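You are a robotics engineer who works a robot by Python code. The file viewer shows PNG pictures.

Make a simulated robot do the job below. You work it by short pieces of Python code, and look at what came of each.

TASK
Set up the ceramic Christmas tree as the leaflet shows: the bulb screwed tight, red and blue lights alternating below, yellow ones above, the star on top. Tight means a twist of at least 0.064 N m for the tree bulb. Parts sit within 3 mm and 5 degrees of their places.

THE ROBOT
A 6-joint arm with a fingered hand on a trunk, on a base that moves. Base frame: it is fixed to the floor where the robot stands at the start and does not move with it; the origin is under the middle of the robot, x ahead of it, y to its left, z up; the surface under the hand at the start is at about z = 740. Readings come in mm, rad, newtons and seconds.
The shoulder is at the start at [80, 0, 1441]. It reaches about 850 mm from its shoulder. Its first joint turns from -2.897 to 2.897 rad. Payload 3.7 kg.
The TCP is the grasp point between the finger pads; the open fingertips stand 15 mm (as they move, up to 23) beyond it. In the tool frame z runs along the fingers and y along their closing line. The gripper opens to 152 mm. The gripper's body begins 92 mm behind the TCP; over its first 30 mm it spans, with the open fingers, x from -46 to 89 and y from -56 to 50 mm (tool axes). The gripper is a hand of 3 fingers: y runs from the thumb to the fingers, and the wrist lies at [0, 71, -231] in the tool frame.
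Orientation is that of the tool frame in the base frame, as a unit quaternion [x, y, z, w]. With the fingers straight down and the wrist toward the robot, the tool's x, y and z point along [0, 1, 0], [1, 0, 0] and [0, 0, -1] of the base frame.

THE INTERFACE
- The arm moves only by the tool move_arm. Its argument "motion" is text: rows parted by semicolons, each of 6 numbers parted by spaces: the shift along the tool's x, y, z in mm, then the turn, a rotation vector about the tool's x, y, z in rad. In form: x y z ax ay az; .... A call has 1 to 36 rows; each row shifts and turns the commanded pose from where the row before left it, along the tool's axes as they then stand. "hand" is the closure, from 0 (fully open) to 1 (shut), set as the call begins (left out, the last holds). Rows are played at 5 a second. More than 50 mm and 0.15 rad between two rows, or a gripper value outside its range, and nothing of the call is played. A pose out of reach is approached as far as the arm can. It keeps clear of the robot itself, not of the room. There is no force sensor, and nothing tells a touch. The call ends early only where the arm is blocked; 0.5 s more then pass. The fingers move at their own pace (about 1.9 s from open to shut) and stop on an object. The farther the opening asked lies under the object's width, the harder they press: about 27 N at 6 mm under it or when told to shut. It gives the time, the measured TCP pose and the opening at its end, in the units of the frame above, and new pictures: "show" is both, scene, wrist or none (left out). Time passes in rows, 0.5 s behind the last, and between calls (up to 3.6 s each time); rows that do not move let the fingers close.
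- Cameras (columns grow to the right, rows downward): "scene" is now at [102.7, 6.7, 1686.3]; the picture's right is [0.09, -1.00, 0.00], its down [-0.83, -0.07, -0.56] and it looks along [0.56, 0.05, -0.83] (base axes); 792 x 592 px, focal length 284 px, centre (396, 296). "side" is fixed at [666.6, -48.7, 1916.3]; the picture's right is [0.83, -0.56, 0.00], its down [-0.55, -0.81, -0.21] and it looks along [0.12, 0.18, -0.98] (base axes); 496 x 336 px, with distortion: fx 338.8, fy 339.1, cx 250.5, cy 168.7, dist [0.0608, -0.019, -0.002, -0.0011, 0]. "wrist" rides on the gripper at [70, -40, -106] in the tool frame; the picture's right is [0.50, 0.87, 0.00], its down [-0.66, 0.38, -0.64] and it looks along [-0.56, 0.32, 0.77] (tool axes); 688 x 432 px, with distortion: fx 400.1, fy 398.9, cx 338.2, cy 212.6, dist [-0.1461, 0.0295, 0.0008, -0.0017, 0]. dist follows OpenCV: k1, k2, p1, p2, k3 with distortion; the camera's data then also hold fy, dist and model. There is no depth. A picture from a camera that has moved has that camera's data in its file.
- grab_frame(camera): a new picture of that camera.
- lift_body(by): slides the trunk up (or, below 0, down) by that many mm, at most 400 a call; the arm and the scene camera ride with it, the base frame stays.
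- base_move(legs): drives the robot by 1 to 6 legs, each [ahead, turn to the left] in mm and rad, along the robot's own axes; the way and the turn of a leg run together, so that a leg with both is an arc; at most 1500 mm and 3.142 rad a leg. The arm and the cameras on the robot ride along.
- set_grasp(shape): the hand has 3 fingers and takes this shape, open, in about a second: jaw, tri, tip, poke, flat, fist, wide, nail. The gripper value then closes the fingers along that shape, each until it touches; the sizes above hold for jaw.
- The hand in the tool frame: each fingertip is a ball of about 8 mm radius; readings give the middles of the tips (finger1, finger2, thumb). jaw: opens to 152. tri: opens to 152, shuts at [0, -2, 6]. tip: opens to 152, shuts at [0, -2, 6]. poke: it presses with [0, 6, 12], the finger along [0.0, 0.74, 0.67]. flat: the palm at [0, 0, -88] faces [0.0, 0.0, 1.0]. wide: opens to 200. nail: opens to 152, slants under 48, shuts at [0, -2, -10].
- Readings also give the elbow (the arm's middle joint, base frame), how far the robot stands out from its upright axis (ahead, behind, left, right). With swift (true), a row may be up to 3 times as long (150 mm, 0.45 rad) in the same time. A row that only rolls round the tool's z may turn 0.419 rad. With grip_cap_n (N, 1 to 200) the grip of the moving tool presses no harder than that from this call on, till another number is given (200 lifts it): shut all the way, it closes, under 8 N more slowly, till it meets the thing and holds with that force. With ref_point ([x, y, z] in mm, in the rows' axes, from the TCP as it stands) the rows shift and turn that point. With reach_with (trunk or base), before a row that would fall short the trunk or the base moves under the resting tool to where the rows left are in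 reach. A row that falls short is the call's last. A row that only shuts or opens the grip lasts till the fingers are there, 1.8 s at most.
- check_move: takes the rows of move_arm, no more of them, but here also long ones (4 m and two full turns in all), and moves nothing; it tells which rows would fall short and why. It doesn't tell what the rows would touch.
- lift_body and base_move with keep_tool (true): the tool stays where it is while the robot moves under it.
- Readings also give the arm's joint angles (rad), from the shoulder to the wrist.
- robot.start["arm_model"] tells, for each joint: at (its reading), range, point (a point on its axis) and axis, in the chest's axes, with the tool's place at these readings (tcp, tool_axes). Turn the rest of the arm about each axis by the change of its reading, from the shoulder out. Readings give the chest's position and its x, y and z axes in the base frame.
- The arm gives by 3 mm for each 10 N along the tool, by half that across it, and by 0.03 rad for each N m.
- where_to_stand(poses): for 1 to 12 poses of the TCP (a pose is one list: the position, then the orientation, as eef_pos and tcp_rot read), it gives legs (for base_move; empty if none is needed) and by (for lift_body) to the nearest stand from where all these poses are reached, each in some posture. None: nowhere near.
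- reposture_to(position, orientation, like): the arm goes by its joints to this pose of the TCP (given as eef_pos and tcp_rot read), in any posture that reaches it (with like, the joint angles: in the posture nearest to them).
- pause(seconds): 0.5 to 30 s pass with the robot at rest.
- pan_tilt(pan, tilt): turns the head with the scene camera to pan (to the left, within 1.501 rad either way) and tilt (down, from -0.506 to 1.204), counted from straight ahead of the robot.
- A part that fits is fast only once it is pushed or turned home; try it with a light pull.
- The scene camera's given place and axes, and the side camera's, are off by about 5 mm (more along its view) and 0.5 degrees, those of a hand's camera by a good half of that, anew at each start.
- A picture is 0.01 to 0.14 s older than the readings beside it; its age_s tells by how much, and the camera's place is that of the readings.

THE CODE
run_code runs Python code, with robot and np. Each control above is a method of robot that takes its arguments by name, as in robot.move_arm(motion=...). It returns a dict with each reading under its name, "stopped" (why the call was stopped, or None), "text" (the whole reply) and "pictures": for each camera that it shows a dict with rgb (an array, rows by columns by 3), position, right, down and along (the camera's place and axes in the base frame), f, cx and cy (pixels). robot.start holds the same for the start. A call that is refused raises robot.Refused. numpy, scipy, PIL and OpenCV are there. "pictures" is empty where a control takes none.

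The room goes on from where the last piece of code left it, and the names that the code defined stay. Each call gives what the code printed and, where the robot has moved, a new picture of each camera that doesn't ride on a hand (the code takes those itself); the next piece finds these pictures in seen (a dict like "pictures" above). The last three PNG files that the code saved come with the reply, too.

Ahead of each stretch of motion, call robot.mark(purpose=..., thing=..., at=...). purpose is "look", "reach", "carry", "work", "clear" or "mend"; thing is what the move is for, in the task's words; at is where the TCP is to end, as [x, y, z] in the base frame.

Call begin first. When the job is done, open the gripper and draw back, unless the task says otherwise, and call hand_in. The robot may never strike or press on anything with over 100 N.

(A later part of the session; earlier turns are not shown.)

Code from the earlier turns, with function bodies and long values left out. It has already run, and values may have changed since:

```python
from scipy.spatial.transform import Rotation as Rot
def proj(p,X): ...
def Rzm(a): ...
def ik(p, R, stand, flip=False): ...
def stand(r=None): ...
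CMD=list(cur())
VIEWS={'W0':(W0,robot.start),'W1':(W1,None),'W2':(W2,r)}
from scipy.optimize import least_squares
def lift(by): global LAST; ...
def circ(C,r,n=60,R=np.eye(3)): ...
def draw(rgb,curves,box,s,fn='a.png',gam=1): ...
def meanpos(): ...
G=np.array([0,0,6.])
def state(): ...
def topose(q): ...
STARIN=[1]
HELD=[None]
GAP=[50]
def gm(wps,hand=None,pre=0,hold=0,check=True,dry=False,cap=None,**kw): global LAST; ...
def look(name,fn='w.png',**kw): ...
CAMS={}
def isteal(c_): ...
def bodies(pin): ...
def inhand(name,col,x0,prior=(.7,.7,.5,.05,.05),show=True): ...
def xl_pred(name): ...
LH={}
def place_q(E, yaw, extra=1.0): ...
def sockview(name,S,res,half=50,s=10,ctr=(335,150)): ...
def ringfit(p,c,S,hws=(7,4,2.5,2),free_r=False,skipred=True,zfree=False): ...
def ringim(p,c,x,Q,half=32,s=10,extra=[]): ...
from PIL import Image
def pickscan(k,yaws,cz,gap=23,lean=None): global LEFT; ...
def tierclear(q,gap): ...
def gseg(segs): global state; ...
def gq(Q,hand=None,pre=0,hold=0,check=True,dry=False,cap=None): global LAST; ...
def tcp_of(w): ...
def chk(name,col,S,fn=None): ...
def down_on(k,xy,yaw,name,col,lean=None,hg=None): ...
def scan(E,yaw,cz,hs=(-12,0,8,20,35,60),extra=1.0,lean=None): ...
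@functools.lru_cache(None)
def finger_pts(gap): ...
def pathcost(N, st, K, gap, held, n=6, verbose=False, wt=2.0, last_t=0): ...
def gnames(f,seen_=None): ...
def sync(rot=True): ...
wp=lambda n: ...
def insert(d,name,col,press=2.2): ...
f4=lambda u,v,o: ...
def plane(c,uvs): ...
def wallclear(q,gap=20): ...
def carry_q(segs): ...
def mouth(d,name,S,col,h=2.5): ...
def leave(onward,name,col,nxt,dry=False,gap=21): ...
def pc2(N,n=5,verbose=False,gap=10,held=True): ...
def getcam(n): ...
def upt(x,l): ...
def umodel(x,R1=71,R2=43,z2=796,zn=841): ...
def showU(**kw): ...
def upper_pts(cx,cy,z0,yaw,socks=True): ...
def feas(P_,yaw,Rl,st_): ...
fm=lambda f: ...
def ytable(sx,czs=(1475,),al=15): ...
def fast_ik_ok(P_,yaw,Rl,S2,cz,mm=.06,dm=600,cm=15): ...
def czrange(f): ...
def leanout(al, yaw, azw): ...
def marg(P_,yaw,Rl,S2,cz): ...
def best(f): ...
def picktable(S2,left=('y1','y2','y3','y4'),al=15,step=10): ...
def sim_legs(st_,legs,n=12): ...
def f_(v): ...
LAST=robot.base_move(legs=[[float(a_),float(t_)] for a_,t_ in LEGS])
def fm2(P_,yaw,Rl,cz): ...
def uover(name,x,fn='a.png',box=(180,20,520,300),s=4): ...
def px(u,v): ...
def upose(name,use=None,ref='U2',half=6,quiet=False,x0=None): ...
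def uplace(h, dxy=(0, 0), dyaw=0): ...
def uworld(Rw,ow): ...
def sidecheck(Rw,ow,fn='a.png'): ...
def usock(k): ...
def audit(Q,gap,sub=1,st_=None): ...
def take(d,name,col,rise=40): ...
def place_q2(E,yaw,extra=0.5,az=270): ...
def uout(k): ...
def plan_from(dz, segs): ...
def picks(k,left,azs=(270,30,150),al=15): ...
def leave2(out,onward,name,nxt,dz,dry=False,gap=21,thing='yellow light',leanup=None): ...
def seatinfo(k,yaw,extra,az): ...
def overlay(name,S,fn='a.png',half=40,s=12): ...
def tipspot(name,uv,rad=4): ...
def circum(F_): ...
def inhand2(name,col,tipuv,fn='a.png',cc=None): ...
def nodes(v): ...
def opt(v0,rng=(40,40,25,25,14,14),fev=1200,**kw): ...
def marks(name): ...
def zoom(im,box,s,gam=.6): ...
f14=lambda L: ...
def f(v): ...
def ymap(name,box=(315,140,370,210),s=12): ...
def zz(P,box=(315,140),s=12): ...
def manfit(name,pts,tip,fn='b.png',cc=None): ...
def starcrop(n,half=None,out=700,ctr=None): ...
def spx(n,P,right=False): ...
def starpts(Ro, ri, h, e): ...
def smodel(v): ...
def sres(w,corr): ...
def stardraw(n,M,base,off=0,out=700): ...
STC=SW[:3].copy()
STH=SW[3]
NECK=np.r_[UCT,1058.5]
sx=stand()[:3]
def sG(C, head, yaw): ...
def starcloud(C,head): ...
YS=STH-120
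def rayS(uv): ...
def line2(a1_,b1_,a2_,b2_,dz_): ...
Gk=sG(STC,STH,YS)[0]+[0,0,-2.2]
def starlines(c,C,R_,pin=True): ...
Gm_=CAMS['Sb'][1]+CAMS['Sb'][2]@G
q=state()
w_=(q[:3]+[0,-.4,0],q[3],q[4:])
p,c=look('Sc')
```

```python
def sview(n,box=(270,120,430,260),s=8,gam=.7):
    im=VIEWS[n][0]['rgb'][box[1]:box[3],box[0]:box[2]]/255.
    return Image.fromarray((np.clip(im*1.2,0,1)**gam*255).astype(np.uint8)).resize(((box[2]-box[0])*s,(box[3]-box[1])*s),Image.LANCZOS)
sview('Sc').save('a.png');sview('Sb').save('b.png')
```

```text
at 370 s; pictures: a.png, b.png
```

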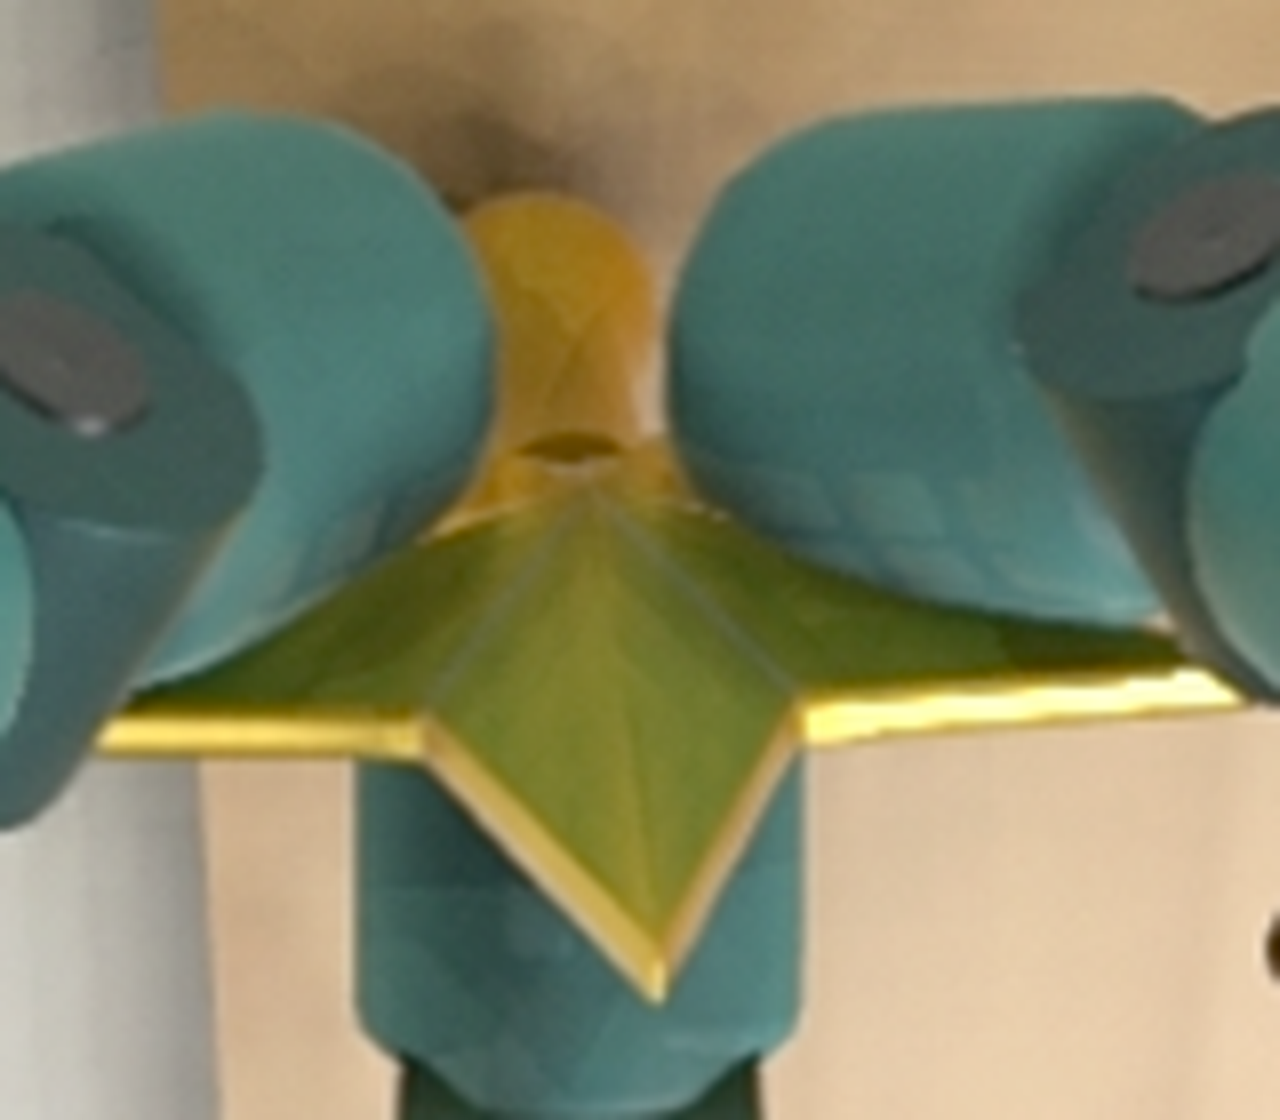

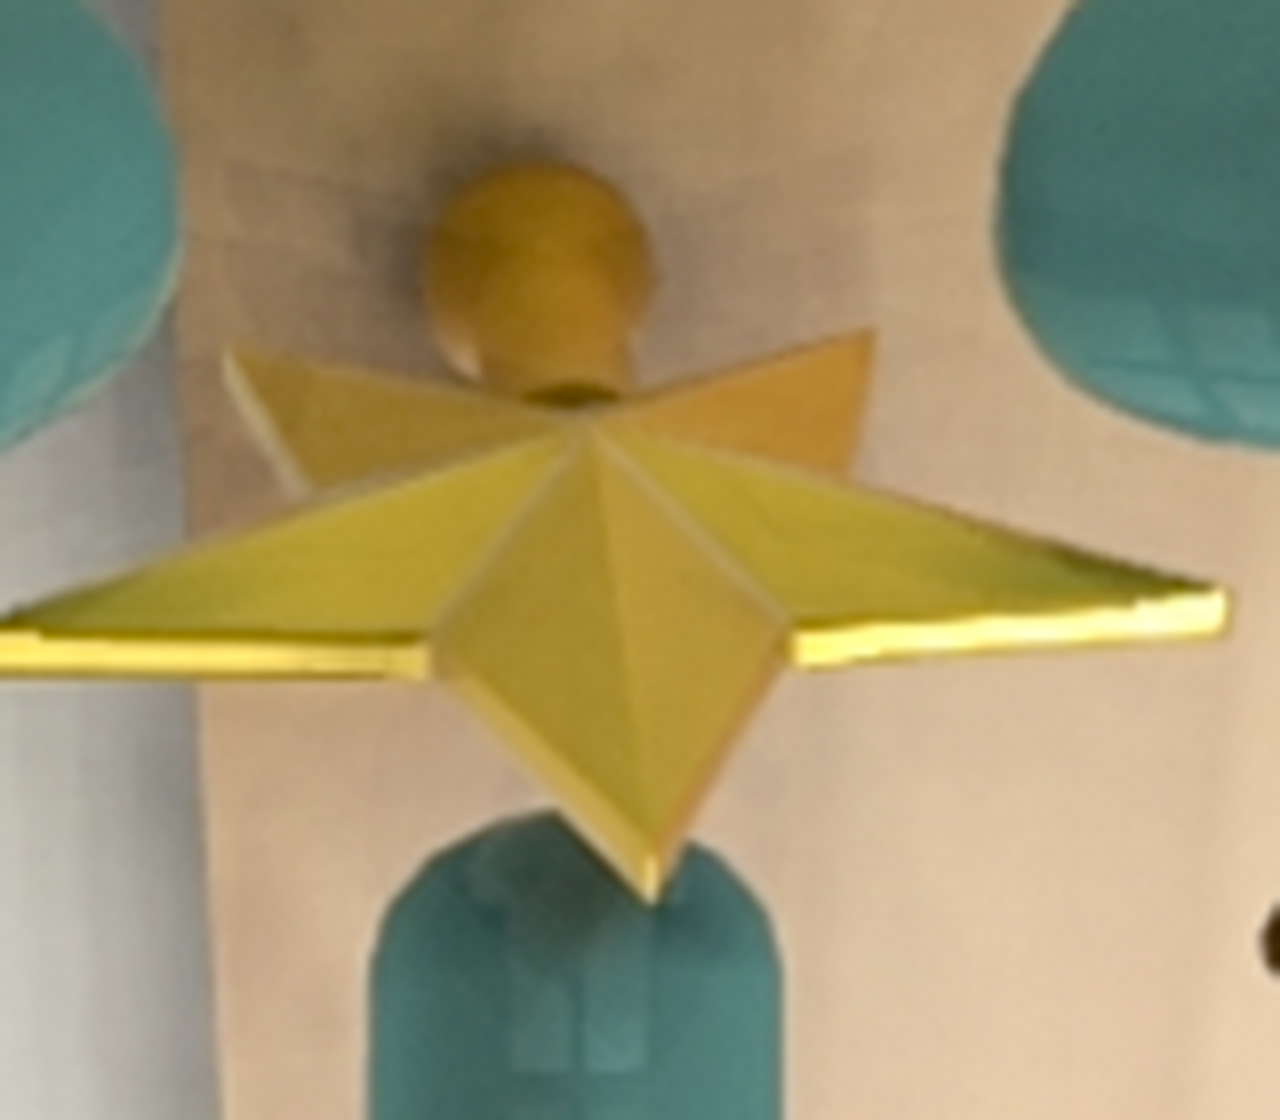

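```python
sync(False);q=state();nS=np.array([np.cos(np.radians(STH)),np.sin(np.radians(STH)),0])
Q=gseg([([(q[:3]+nS*.5+[0,0,15],q[3],q[4:])],dict(step=5.1,ease=0)),([(q[:3]+nS*.5+[0,0,30],q[3],q[4:])],dict(step=8))])
robot.mark(purpose='carry',thing='star',at=tcp_of(Q[-1]));gq(Q,check=False,cap=9);print(LAST['fingertips'])
p,c=look('Sd');sview('Sd').save('a.png')
```

```text
vet 5 rows: joints 0.21 reach 593 leaflet 89 hand 401 (row 0) held 99 forearm 99
t 371.6 cmd [ 920.07 -218.62  832.74] yaw -112.7 | cam [-0.8  0.5 -0.1] eef [-0.4 -0.8  0.9] fk [ 0.4 -1.5  0.7] | rot [2. 3. 6.] gap 14.7 cz 1190.7 
[[10.3, 5.6, 5.2], [-9.8, 6.2, 4.9], [0.9, -13.3, 3.8]]
at 372 s; pictures: scene, side, w.png, a.png
```

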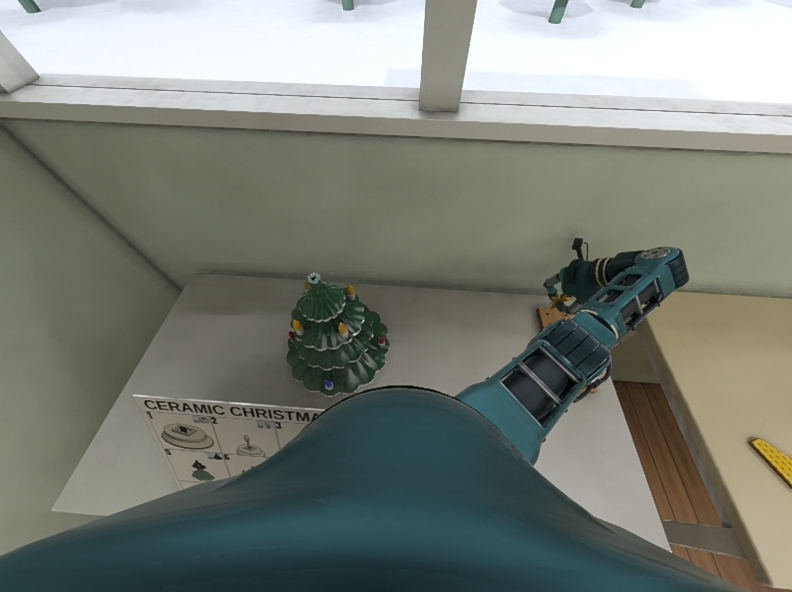

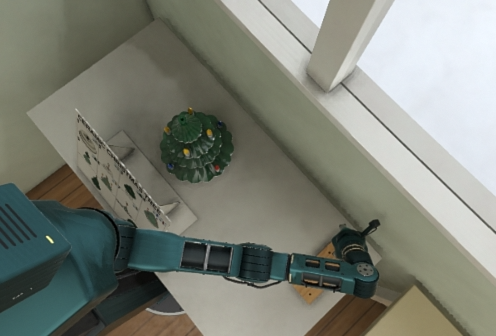

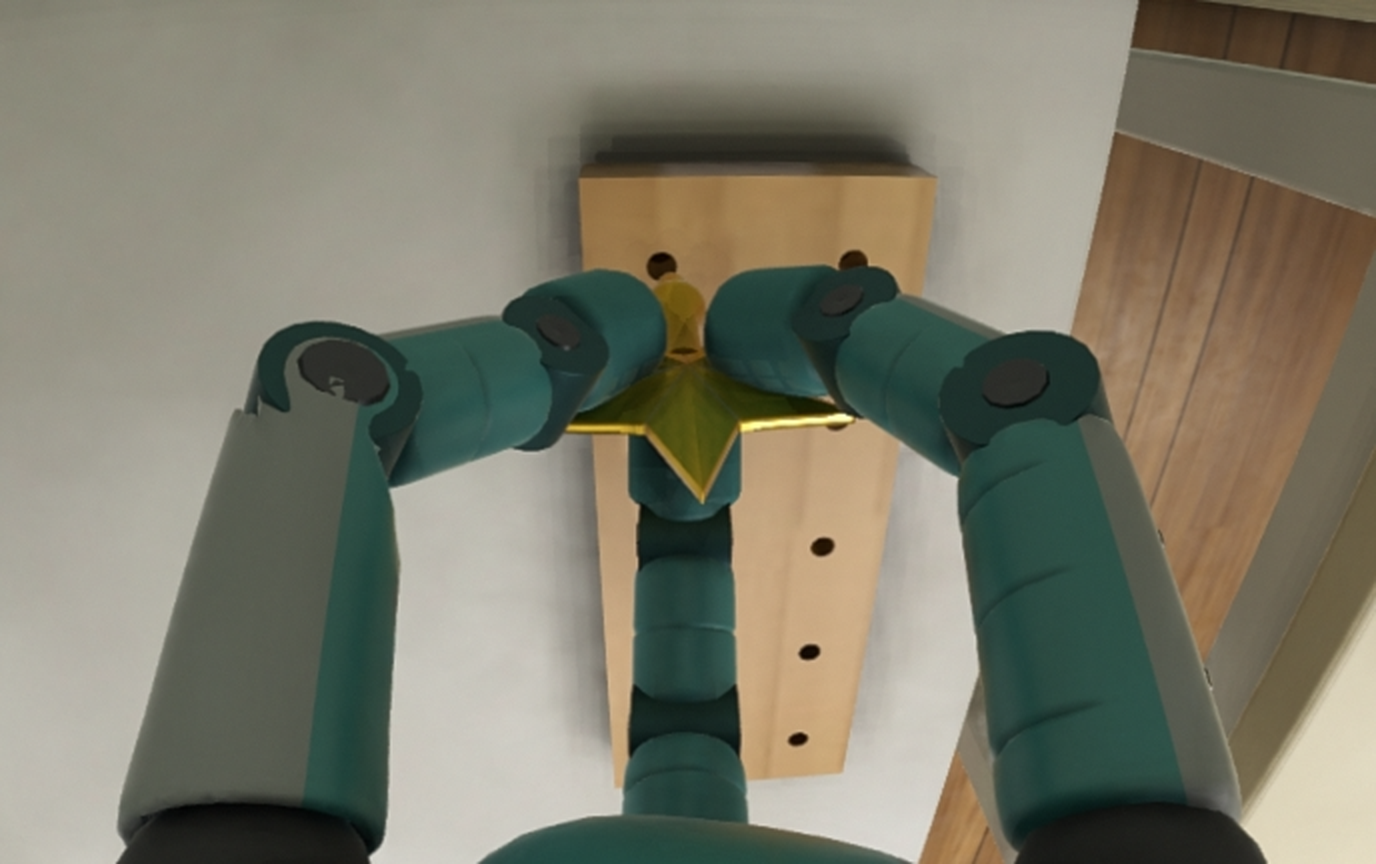

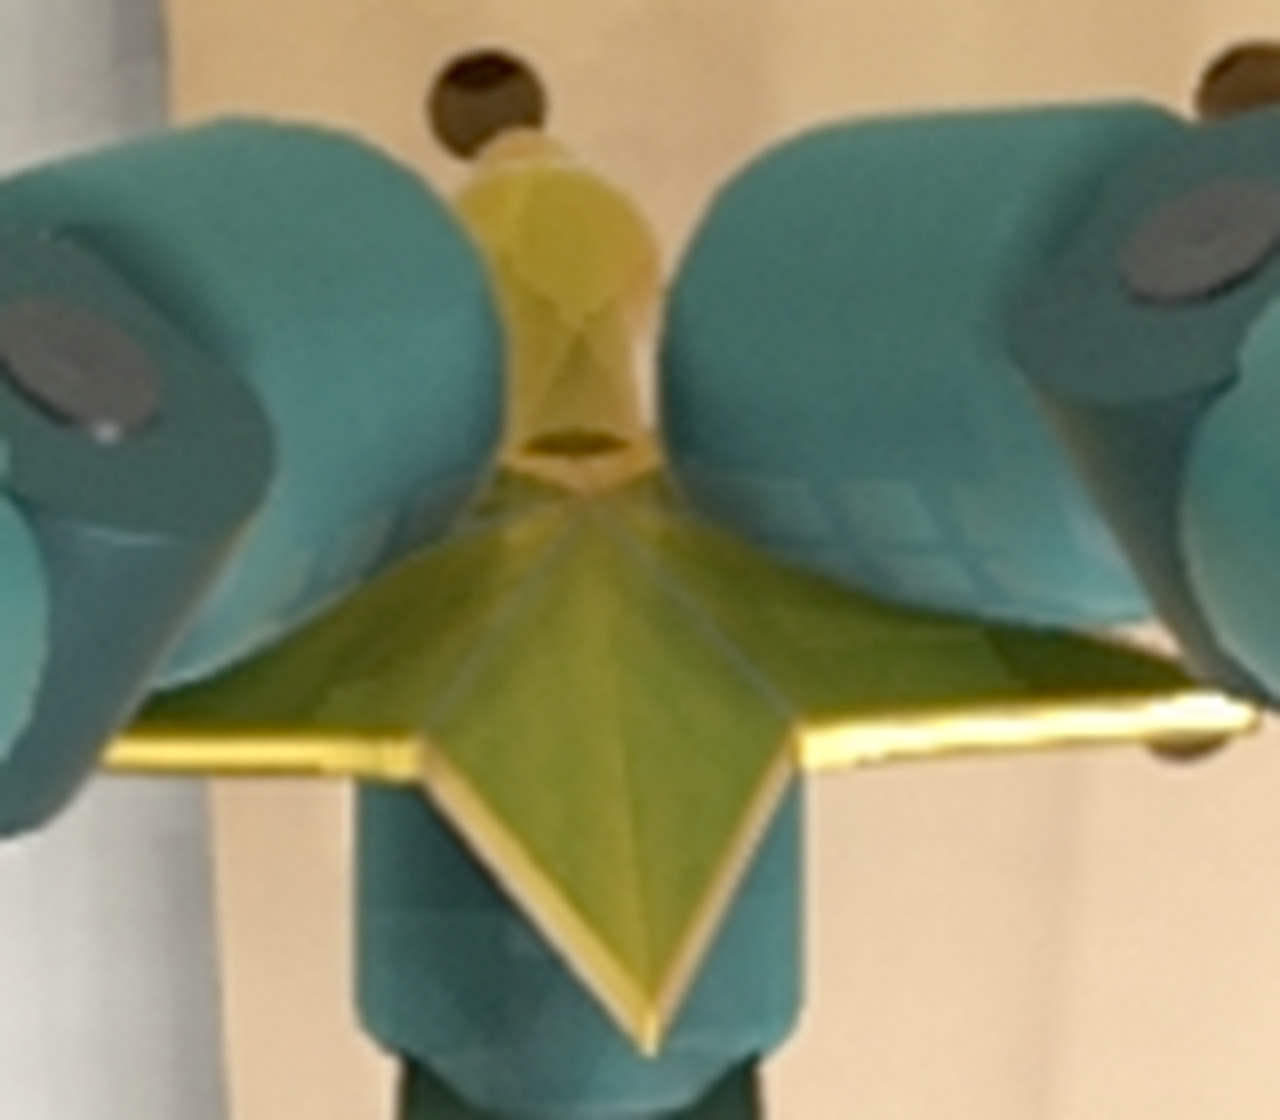

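```python
def z8(P,box=(270,120),s=8): return (np.array(P,float)+.5)/s-.5+box
def spose(x): return x[:3],Rot.from_rotvec(x[3:5].tolist()+[0]).as_matrix()@Rzm(x[5])
def starfit(name,pts,fl,x0,geo=(28.85,12.94,6,1.15,6.3),fitgeo=False,pin=(),pl=12):
    c=CAMS[name][0]
    def f(v):
        x=x0+v[:6]*[1,1,1,.03,.03,.03];g_=np.array(geo)+(v[6:11] if fitgeo else 0);C,R_=spose(x);P=starpts(*g_[:4]);o=[]
        for k,u in pts.items(): o+=list((proj(c,(C+R_@P[k])[None])[0]-u)/.4)
        U=proj(c,circ([0,0,-36],g_[4],200)@R_.T+C)
        for u in fl: 
            m=U.mean(0);a=np.arctan2(*(U-m).T[::-1]);o.append((np.interp(np.arctan2(*(u-m)[::-1]),a,np.linalg.norm(U-m,axis=1),period=2*np.pi)-np.linalg.norm(u-m))/.3)
        if len(pin):
            U=proj(c,circ([0,0,-36-pl+.9],3,200)@R_.T+C)
            for u in pin:
                m=U.mean(0);a=np.arctan2(*(U-m).T[::-1]);o.append((np.interp(np.arctan2(*(u-m)[::-1]),a,np.linalg.norm(U-m,axis=1),period=2*np.pi)-np.linalg.norm(u-m))/.3)
        return np.r_[o,v[6:]/.3,v[:3]/(.7 if fitgeo else 5),v[3:5]/(.2 if fitgeo else 50)]
    s_=least_squares(f,np.zeros(11),loss='soft_l1');x=x0+s_.x[:6]*[1,1,1,.03,.03,.03];g_=np.array(geo)+s_.x[6:]
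    print(name,'C',x[:3],'tilt',np.degrees(x[3:5]),'head %.1f'%np.degrees(x[5]),'geo',g_,'res',s_.fun[:-10].round(1));return x,g_
x0=np.r_[STC,0,0,np.radians(STH)]
pb={k:z8(v) for k,v in dict(f1=(430,633),f9=(793,625),n1=(430,678),n9=(793,668),f0=(652,858),n0=(652,905),f8=(1228,590),n8=(1228,632),af=(585,425),f4=(228,346),f6=(876,328)).items()}
xb,geo=starfit('Sb',pb,z8([(540,162),(424,262),(656,262),(460,190),(622,190)]),x0,fitgeo=True)
pc={k:z8(v) for k,v in dict(f1=(425,712),f9=(803,700),n1=(425,757),n9=(803,745),f0=(657,960),n0=(657,1005),af=(590,492)).items()}
xc,_=starfit('Sc',pc,z8([(545,192),(655,290),(475,208),(622,222)]),x0,geo)
pd={k:z8(v) for k,v in dict(f1=(420,735),f9=(800,722),n1=(420,778),n9=(800,770),f0=(650,1012),n0=(650,1057),af=(593,500)).items()}
xd,_=starfit('Sd',pd,z8([(550,165),(661,265),(470,192),(628,192)]),x0+[0,0,30,0,0,0],geo)
C,R_=spose(xd);c,t,R=CAMS['Sd']
for pl in (10,12,14,16): U=proj(c,circ([0,0,-36-pl+.9],3,100)@R_.T+C);print(pl,((U[U[:,1].argmin()]-[270,120]+.5)*8-.5).round())
SH_={'C':R.T@(C-t),'R':R.T@R_};A=SH_['R'][:,2];print(SH_,'lean %.1f az %.0f'%(np.degrees(np.arccos(-A[2])),np.degrees(np.arctan2(-A[1],-A[0]))%360))
draw(VIEWS['Sd'][0]['rgb'],starlines(c,C,R_),(270,120,430,260),8,None,.7).save('a.png')
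```

```text
Sb C [ 917.51 -220.14  795.  ] tilt [-0.07 -0.19] head 7.9 geo [28.84 13.11  6.04  1.04  6.42] res [-0.2  1.8 -0.7  0.   0.2  1.3 -1.1  0.1  0.  -2.  -0.1 -2.   1.2  0.4 -0.1  0.5  1.8  0.1 -0.2  0.5  0.8 -0.5  1.1  0.  -0.7 -0.1 -0.2]
Sc C [ 917.56 -219.39  800.92] tilt [ 0.12 -0.77] head 7.7 geo [28.84 13.11  6.04  1.04  6.42] res [-0.3  1.2 -0.4  0.6  0.   1.  -1.   0.3  0.4 -1.2  0.2 -0.3  0.8 -1.6  0.4  0.2 -0.1 -0.1]
Sd C [ 918.   -219.78  832.8 ] tilt [ 0.01 -3.9 ] head 7.4 geo [28.84 13.11  6.04  1.04  6.42] res [-0.   1.   0.3  1.8  0.2  1.1 -0.4  0.2  0.1 -1.3 -0.3 -1.   0.3 -0.3  0.3  1.1  1.3 -0.7]
10 [533. 159.]
12 [531. 145.]
14 [529. 132.]
16 [527. 118.]
{'C': array([-1.52,  1.22,  0.09]), 'R': array([[ 0.86, -0.49,  0.14],
       [-0.49, -0.87, -0.01],
       [ 0.13, -0.06, -0.99]])} lean 8.0 az 176
at 372 s; pictures: a.png
```

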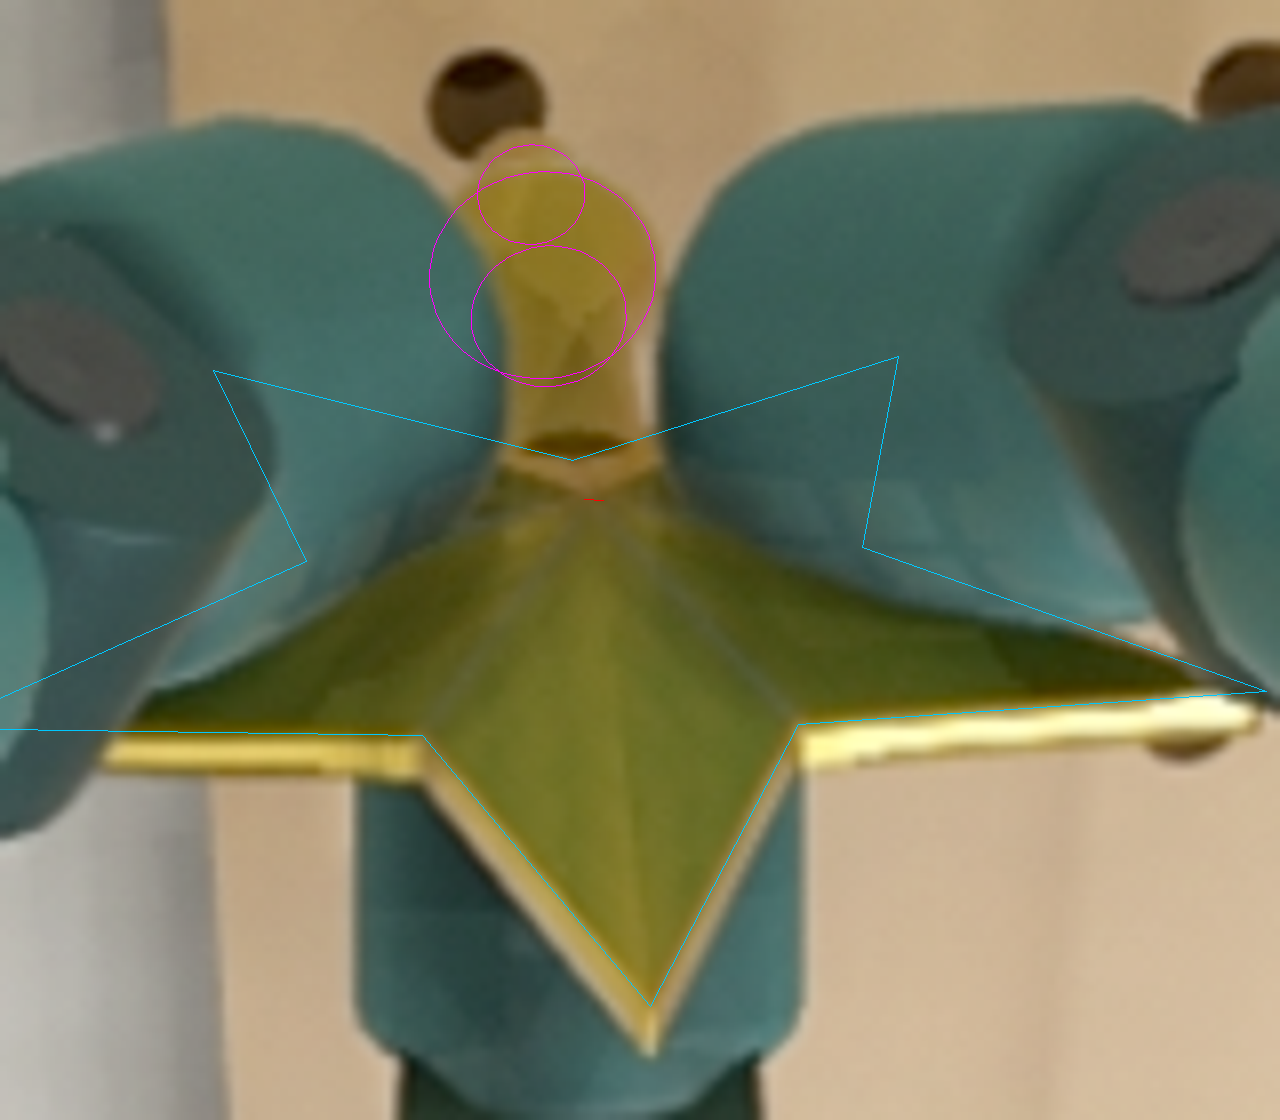

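```python
PL=14.
def setstar(name,x):
    C,R_=spose(x);c,t,R=CAMS[name];SH_['C']=R.T@(C-t);SH_['R']=R.T@R_;A=SH_['R'][:,2]
    LH['A']=A;LH['O']=SH_['C']-(36+PL-12)*A   # so that place_q2's "pin end" is the star's
    HELD[0]=np.array([SH_['C']-h*A for h in (36+PL,43,36)]+[SH_['C']+SH_['R']@[0,s*17,-23.4] for s in (-1,1)])
    print('star in hand',SH_['C'],'lean %.1f az %.0f'%(np.degrees(np.arccos(-A[2])),np.degrees(np.arctan2(-A[1],-A[0]))%360),'pin end',HELD[0][0])
setstar('Sd',xd)
wf=place_q2(NECK+[0,0,12]-nS*5,YS,0.,176);print(wf)
a_=np.array([920,-219]);b_=wf[0][:2]
for t_ in np.linspace(0,1,9):
    P2=a_*(1-t_)+b_*t_;o=[]
    for z_ in (1115,1080):
        for yaw in (-113,-125,-137,-150):
            r1=ik(*topose(np.r_[P2,z_,yaw,wf[2]]),(*sx,1476.5));o.append('x' if r1 is None else '%.2f(%.1f)'%(r1[3],r1[0][6]))
        o.append('|')
    print(P2.round(),*o)
```

```text
star in hand [-1.52  1.22  0.09] lean 8.0 az 176 pin end [-8.49  1.75 49.59]
(array([ 700.08,  311.75, 1114.87]), np.float64(-112.73109679698096), array([0.01, 0.14, 0.  ]))
[ 920. -219.] 0.23(1.3) 0.28(1.6) 0.36(1.8) 0.45(2.0) | 0.35(1.2) 0.37(1.5) 0.45(1.7) 0.54(1.9) |
[ 893. -153.] 0.03(1.6) 0.13(1.8) 0.22(2.0) 0.32(2.2) | 0.10(1.5) 0.20(1.7) 0.30(1.9) 0.40(2.1) |
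[865. -86.] -0.05(1.8) 0.05(2.0) 0.15(2.1) 0.23(2.3) | 0.03(1.7) 0.13(1.9) 0.23(2.1) 0.33(2.2) |
[838. -20.] -0.08(2.0) 0.02(2.1) 0.10(2.3) 0.18(2.4) | -0.00(1.9) 0.10(2.0) 0.20(2.2) 0.29(2.4) |
[810.  46.] -0.08(2.1) 0.01(2.3) 0.09(2.4) 0.15(2.6) | 0.01(2.0) 0.11(2.2) 0.20(2.3) 0.28(2.5) |
[783. 113.] -0.05(2.3) 0.03(2.4) 0.09(2.5) 0.14(2.7) | 0.05(2.2) 0.14(2.3) 0.22(2.5) 0.28(2.7) |
[755. 179.] -0.00(2.4) 0.06(2.5) 0.11(2.7) 0.14(2.9) | 0.12(2.3) 0.20(2.5) 0.21(2.6) 0.16(2.8) |
[728. 245.] 0.06(2.6) 0.10(2.7) 0.12(2.8) -0.01(3.0) | 0.19(2.5) 0.19(2.7) 0.17(2.8) -0.02(3.0) |
[700. 312.] 0.11(2.7) 0.14(2.8) 0.00(3.0) -0.12(-3.1) | 0.22(2.7) 0.17(2.8) -0.01(3.0) -0.08(-3.1) |
at 372 s; pictures: none, as the robot has not moved
```

```python
by=1476.5-stand()[3]
robot.mark(purpose='carry',thing='star',at=[round(float(v),1) for v in CMD[0]+[0,0,by]]);lift(by);print(LAST['fingertips'])
p,c=look('Se');sview('Se').save('a.png');sync()
segs=[([([845,-35,1080],-128,np.array([-.03,.15,0])),([748,200,1092],-122,np.array([0,.145,0])),(wf[0]+[16,-40,0],-114.5,wf[2]),wf],dict(step=42,blend=60))]
Q=carry_q(segs);Q=np.vstack([Q[:-1],(Q[-2]+2*Q[-1])/3,Q[-1]]);audit(Q,14)
```

```text
t 376.0 cmd [ 920.07 -218.62 1118.54] yaw -112.7 | cam [-1.  -0.6  0.8] eef [ 0.3 -0.1 -0.5] fk [-0.3 -0.7  0.7] | rot [2. 3. 5.] gap 14.4 cz 1477.2 
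[[12.3, 6.6, 5.5], [-9.8, 6.2, 4.9], [0.1, -13.7, 4.6]]
[ 918. -213. 1112. -113.] lean 12 j 0.19 j7 1.3 d 582 leaf 327 hand 493.1 held 502
[ 913. -200. 1110. -114.] lean 11 j 0.16 j7 1.4 d 570 leaf 306 hand 479.9 held 489
[ 898. -163. 1103. -117.] lean 11 j 0.12 j7 1.6 d 533 leaf 254 hand 440.6 held 448
[ 882. -125. 1096. -120.] lean 10 j 0.11 j7 1.7 d 498 leaf 211 hand 401.6 held 407
[ 866.  -87. 1089. -124.] lean 9 j 0.11 j7 1.9 d 466 leaf 175 hand 363.0 held 367
[ 851.  -49. 1084. -126.] lean 9 j 0.11 j7 2.0 d 436 leaf 145 hand 324.8 held 327
[ 835.  -11. 1082. -127.] lean 9 j 0.11 j7 2.1 d 408 leaf 122 hand 287.3 held 289
[ 819.   28. 1083. -126.] lean 9 j 0.10 j7 2.2 d 382 leaf 105 hand 250.4 held 252
[ 803.   66. 1085. -125.] lean 9 j 0.10 j7 2.2 d 358 leaf 93 hand 214.6 held 214
[ 788.  104. 1087. -124.] lean 8 j 0.10 j7 2.3 d 336 leaf 86 hand 181.2 held 177
[ 772.  142. 1089. -123.] lean 8 j 0.12 j7 2.4 d 319 leaf 82 hand 149.5 held 144
[ 756.  180. 1092. -122.] lean 8 j 0.13 j7 2.5 d 305 leaf 81 hand 113.8 held 112
[ 740.  218. 1099. -120.] lean 8 j 0.13 j7 2.5 d 294 leaf 82 hand 80.7 held 77
[ 724.  255. 1109. -116.] lean 8 j 0.10 j7 2.6 d 286 leaf 82 hand 55.3 held 47
[ 708.  293. 1115. -114.] lean 8 j 0.10 j7 2.7 d 286 leaf 83 hand 46.2 held 16
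[ 703.  305. 1115. -113.] lean 8 j 0.11 j7 2.7 d 288 leaf 84 hand 45.1 held 13
[ 700.  312. 1115. -113.] lean 8 j 0.12 j7 2.7 d 289 leaf 84 hand 45.1 held 14
at 376 s; pictures: scene, side, w.png, a.png
```

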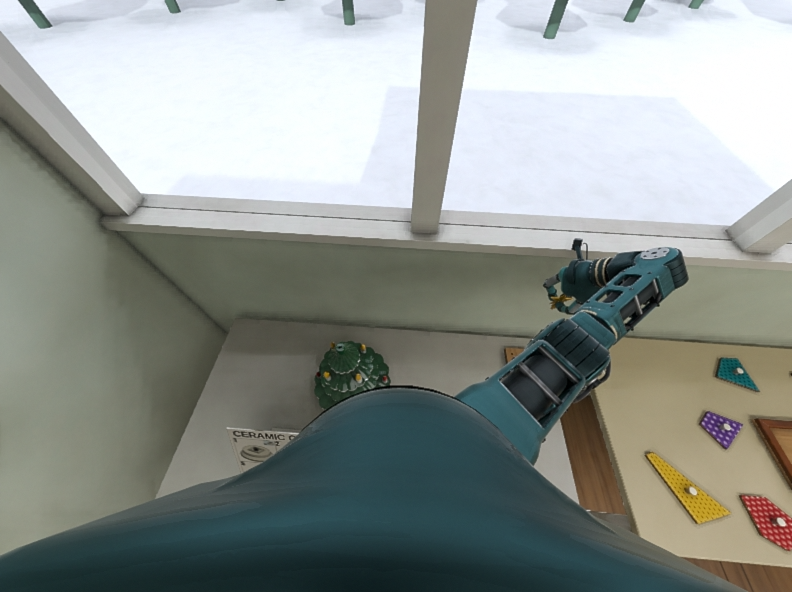

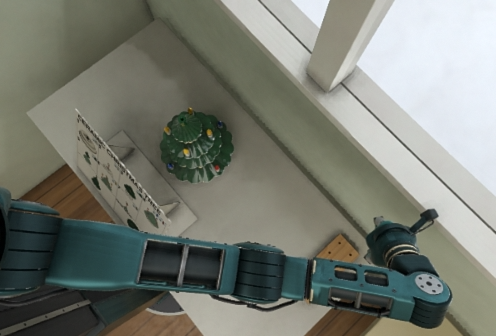

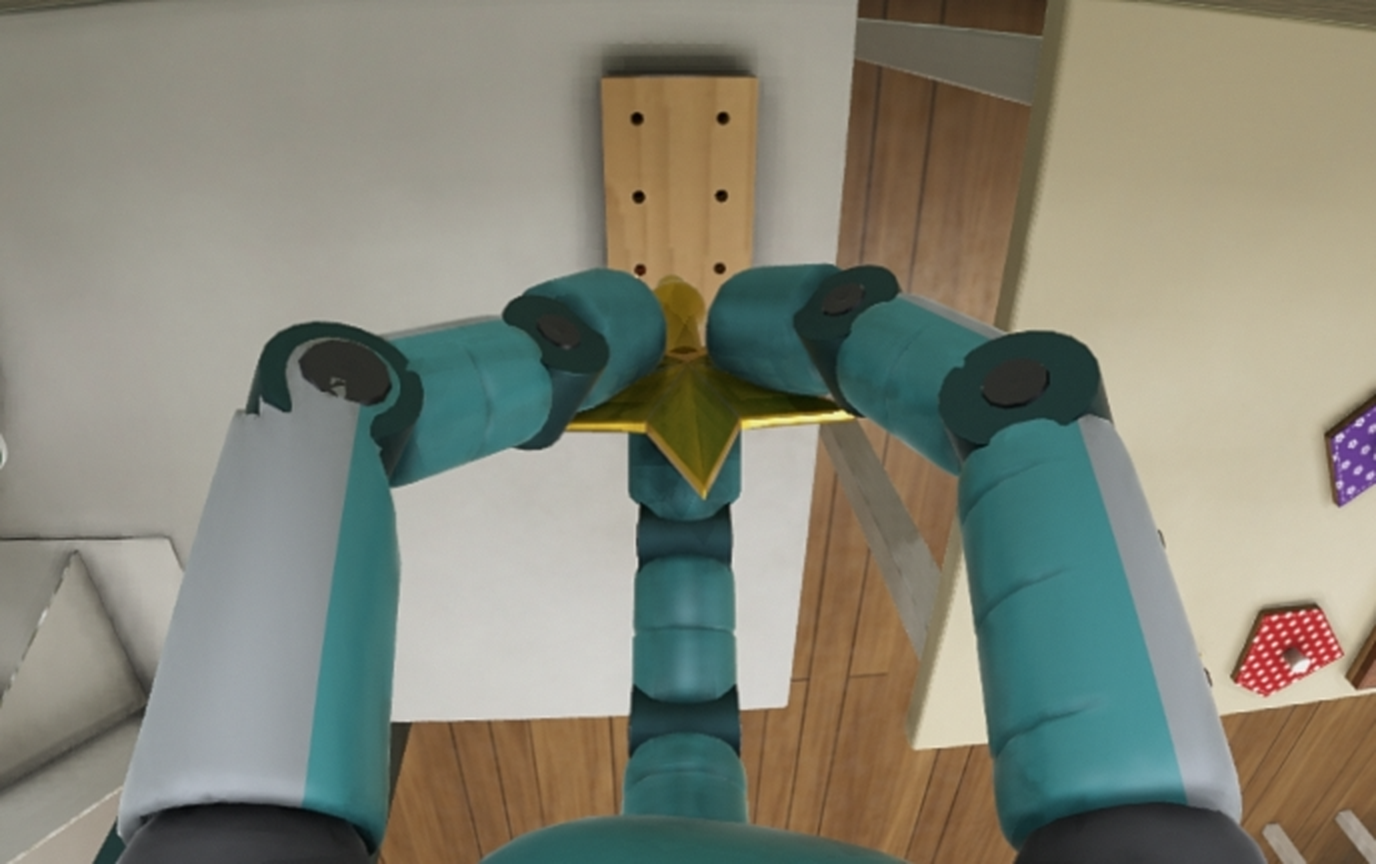

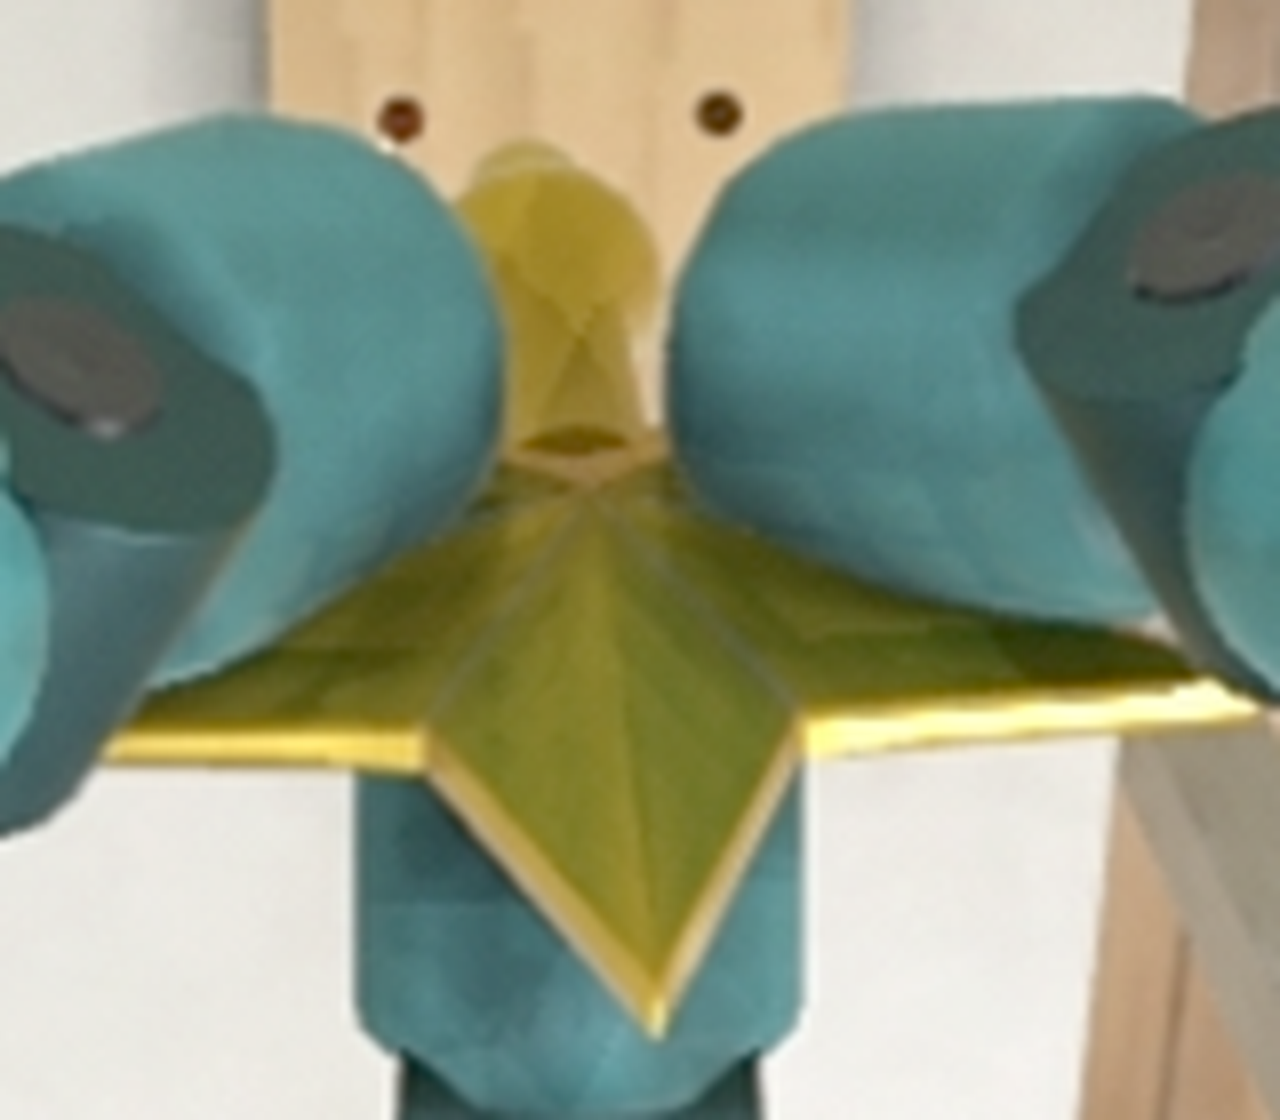

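```python
robot.mark(purpose='carry',thing='star',at=tcp_of(Q[-1]));gq(Q);print(LAST['fingertips'])
p,c=look('Sf');sview('Sf',box=(270,90,430,260),s=7).save('b.png')
c_,t,R=CAMS['Sf'];C=t+R@SH_['C'];R_=R@SH_['R']
ex=starlines(c,C,R_)+[(proj(c,circ(NECK,r_)),(255,255,0)) for r_ in (10.8,4.6)]
draw(p['rgb'],ex,(290,80,390,180),10,None,.8).save('a.png')
```

```text
vet 17 rows: joints 0.10 reach 582 leaflet 81 hand 45 (row 15) held 13 forearm 99
t 380.0 cmd [ 699.28  312.01 1120.81] yaw -112.7 | cam [-0.6  1.1  1.3] eef [ 0.7 -0.  -0.4] fk [ 0.  -0.2  0.1] | rot [ 6. -5. -4.] gap 16.1 cz 1476.0 
[[11.3, 7.3, 4.2], [-9.8, 6.2, 4.9], [0.5, -13.2, 4.6]]
at 380 s; pictures: scene, side, w.png, b.png, a.png
```

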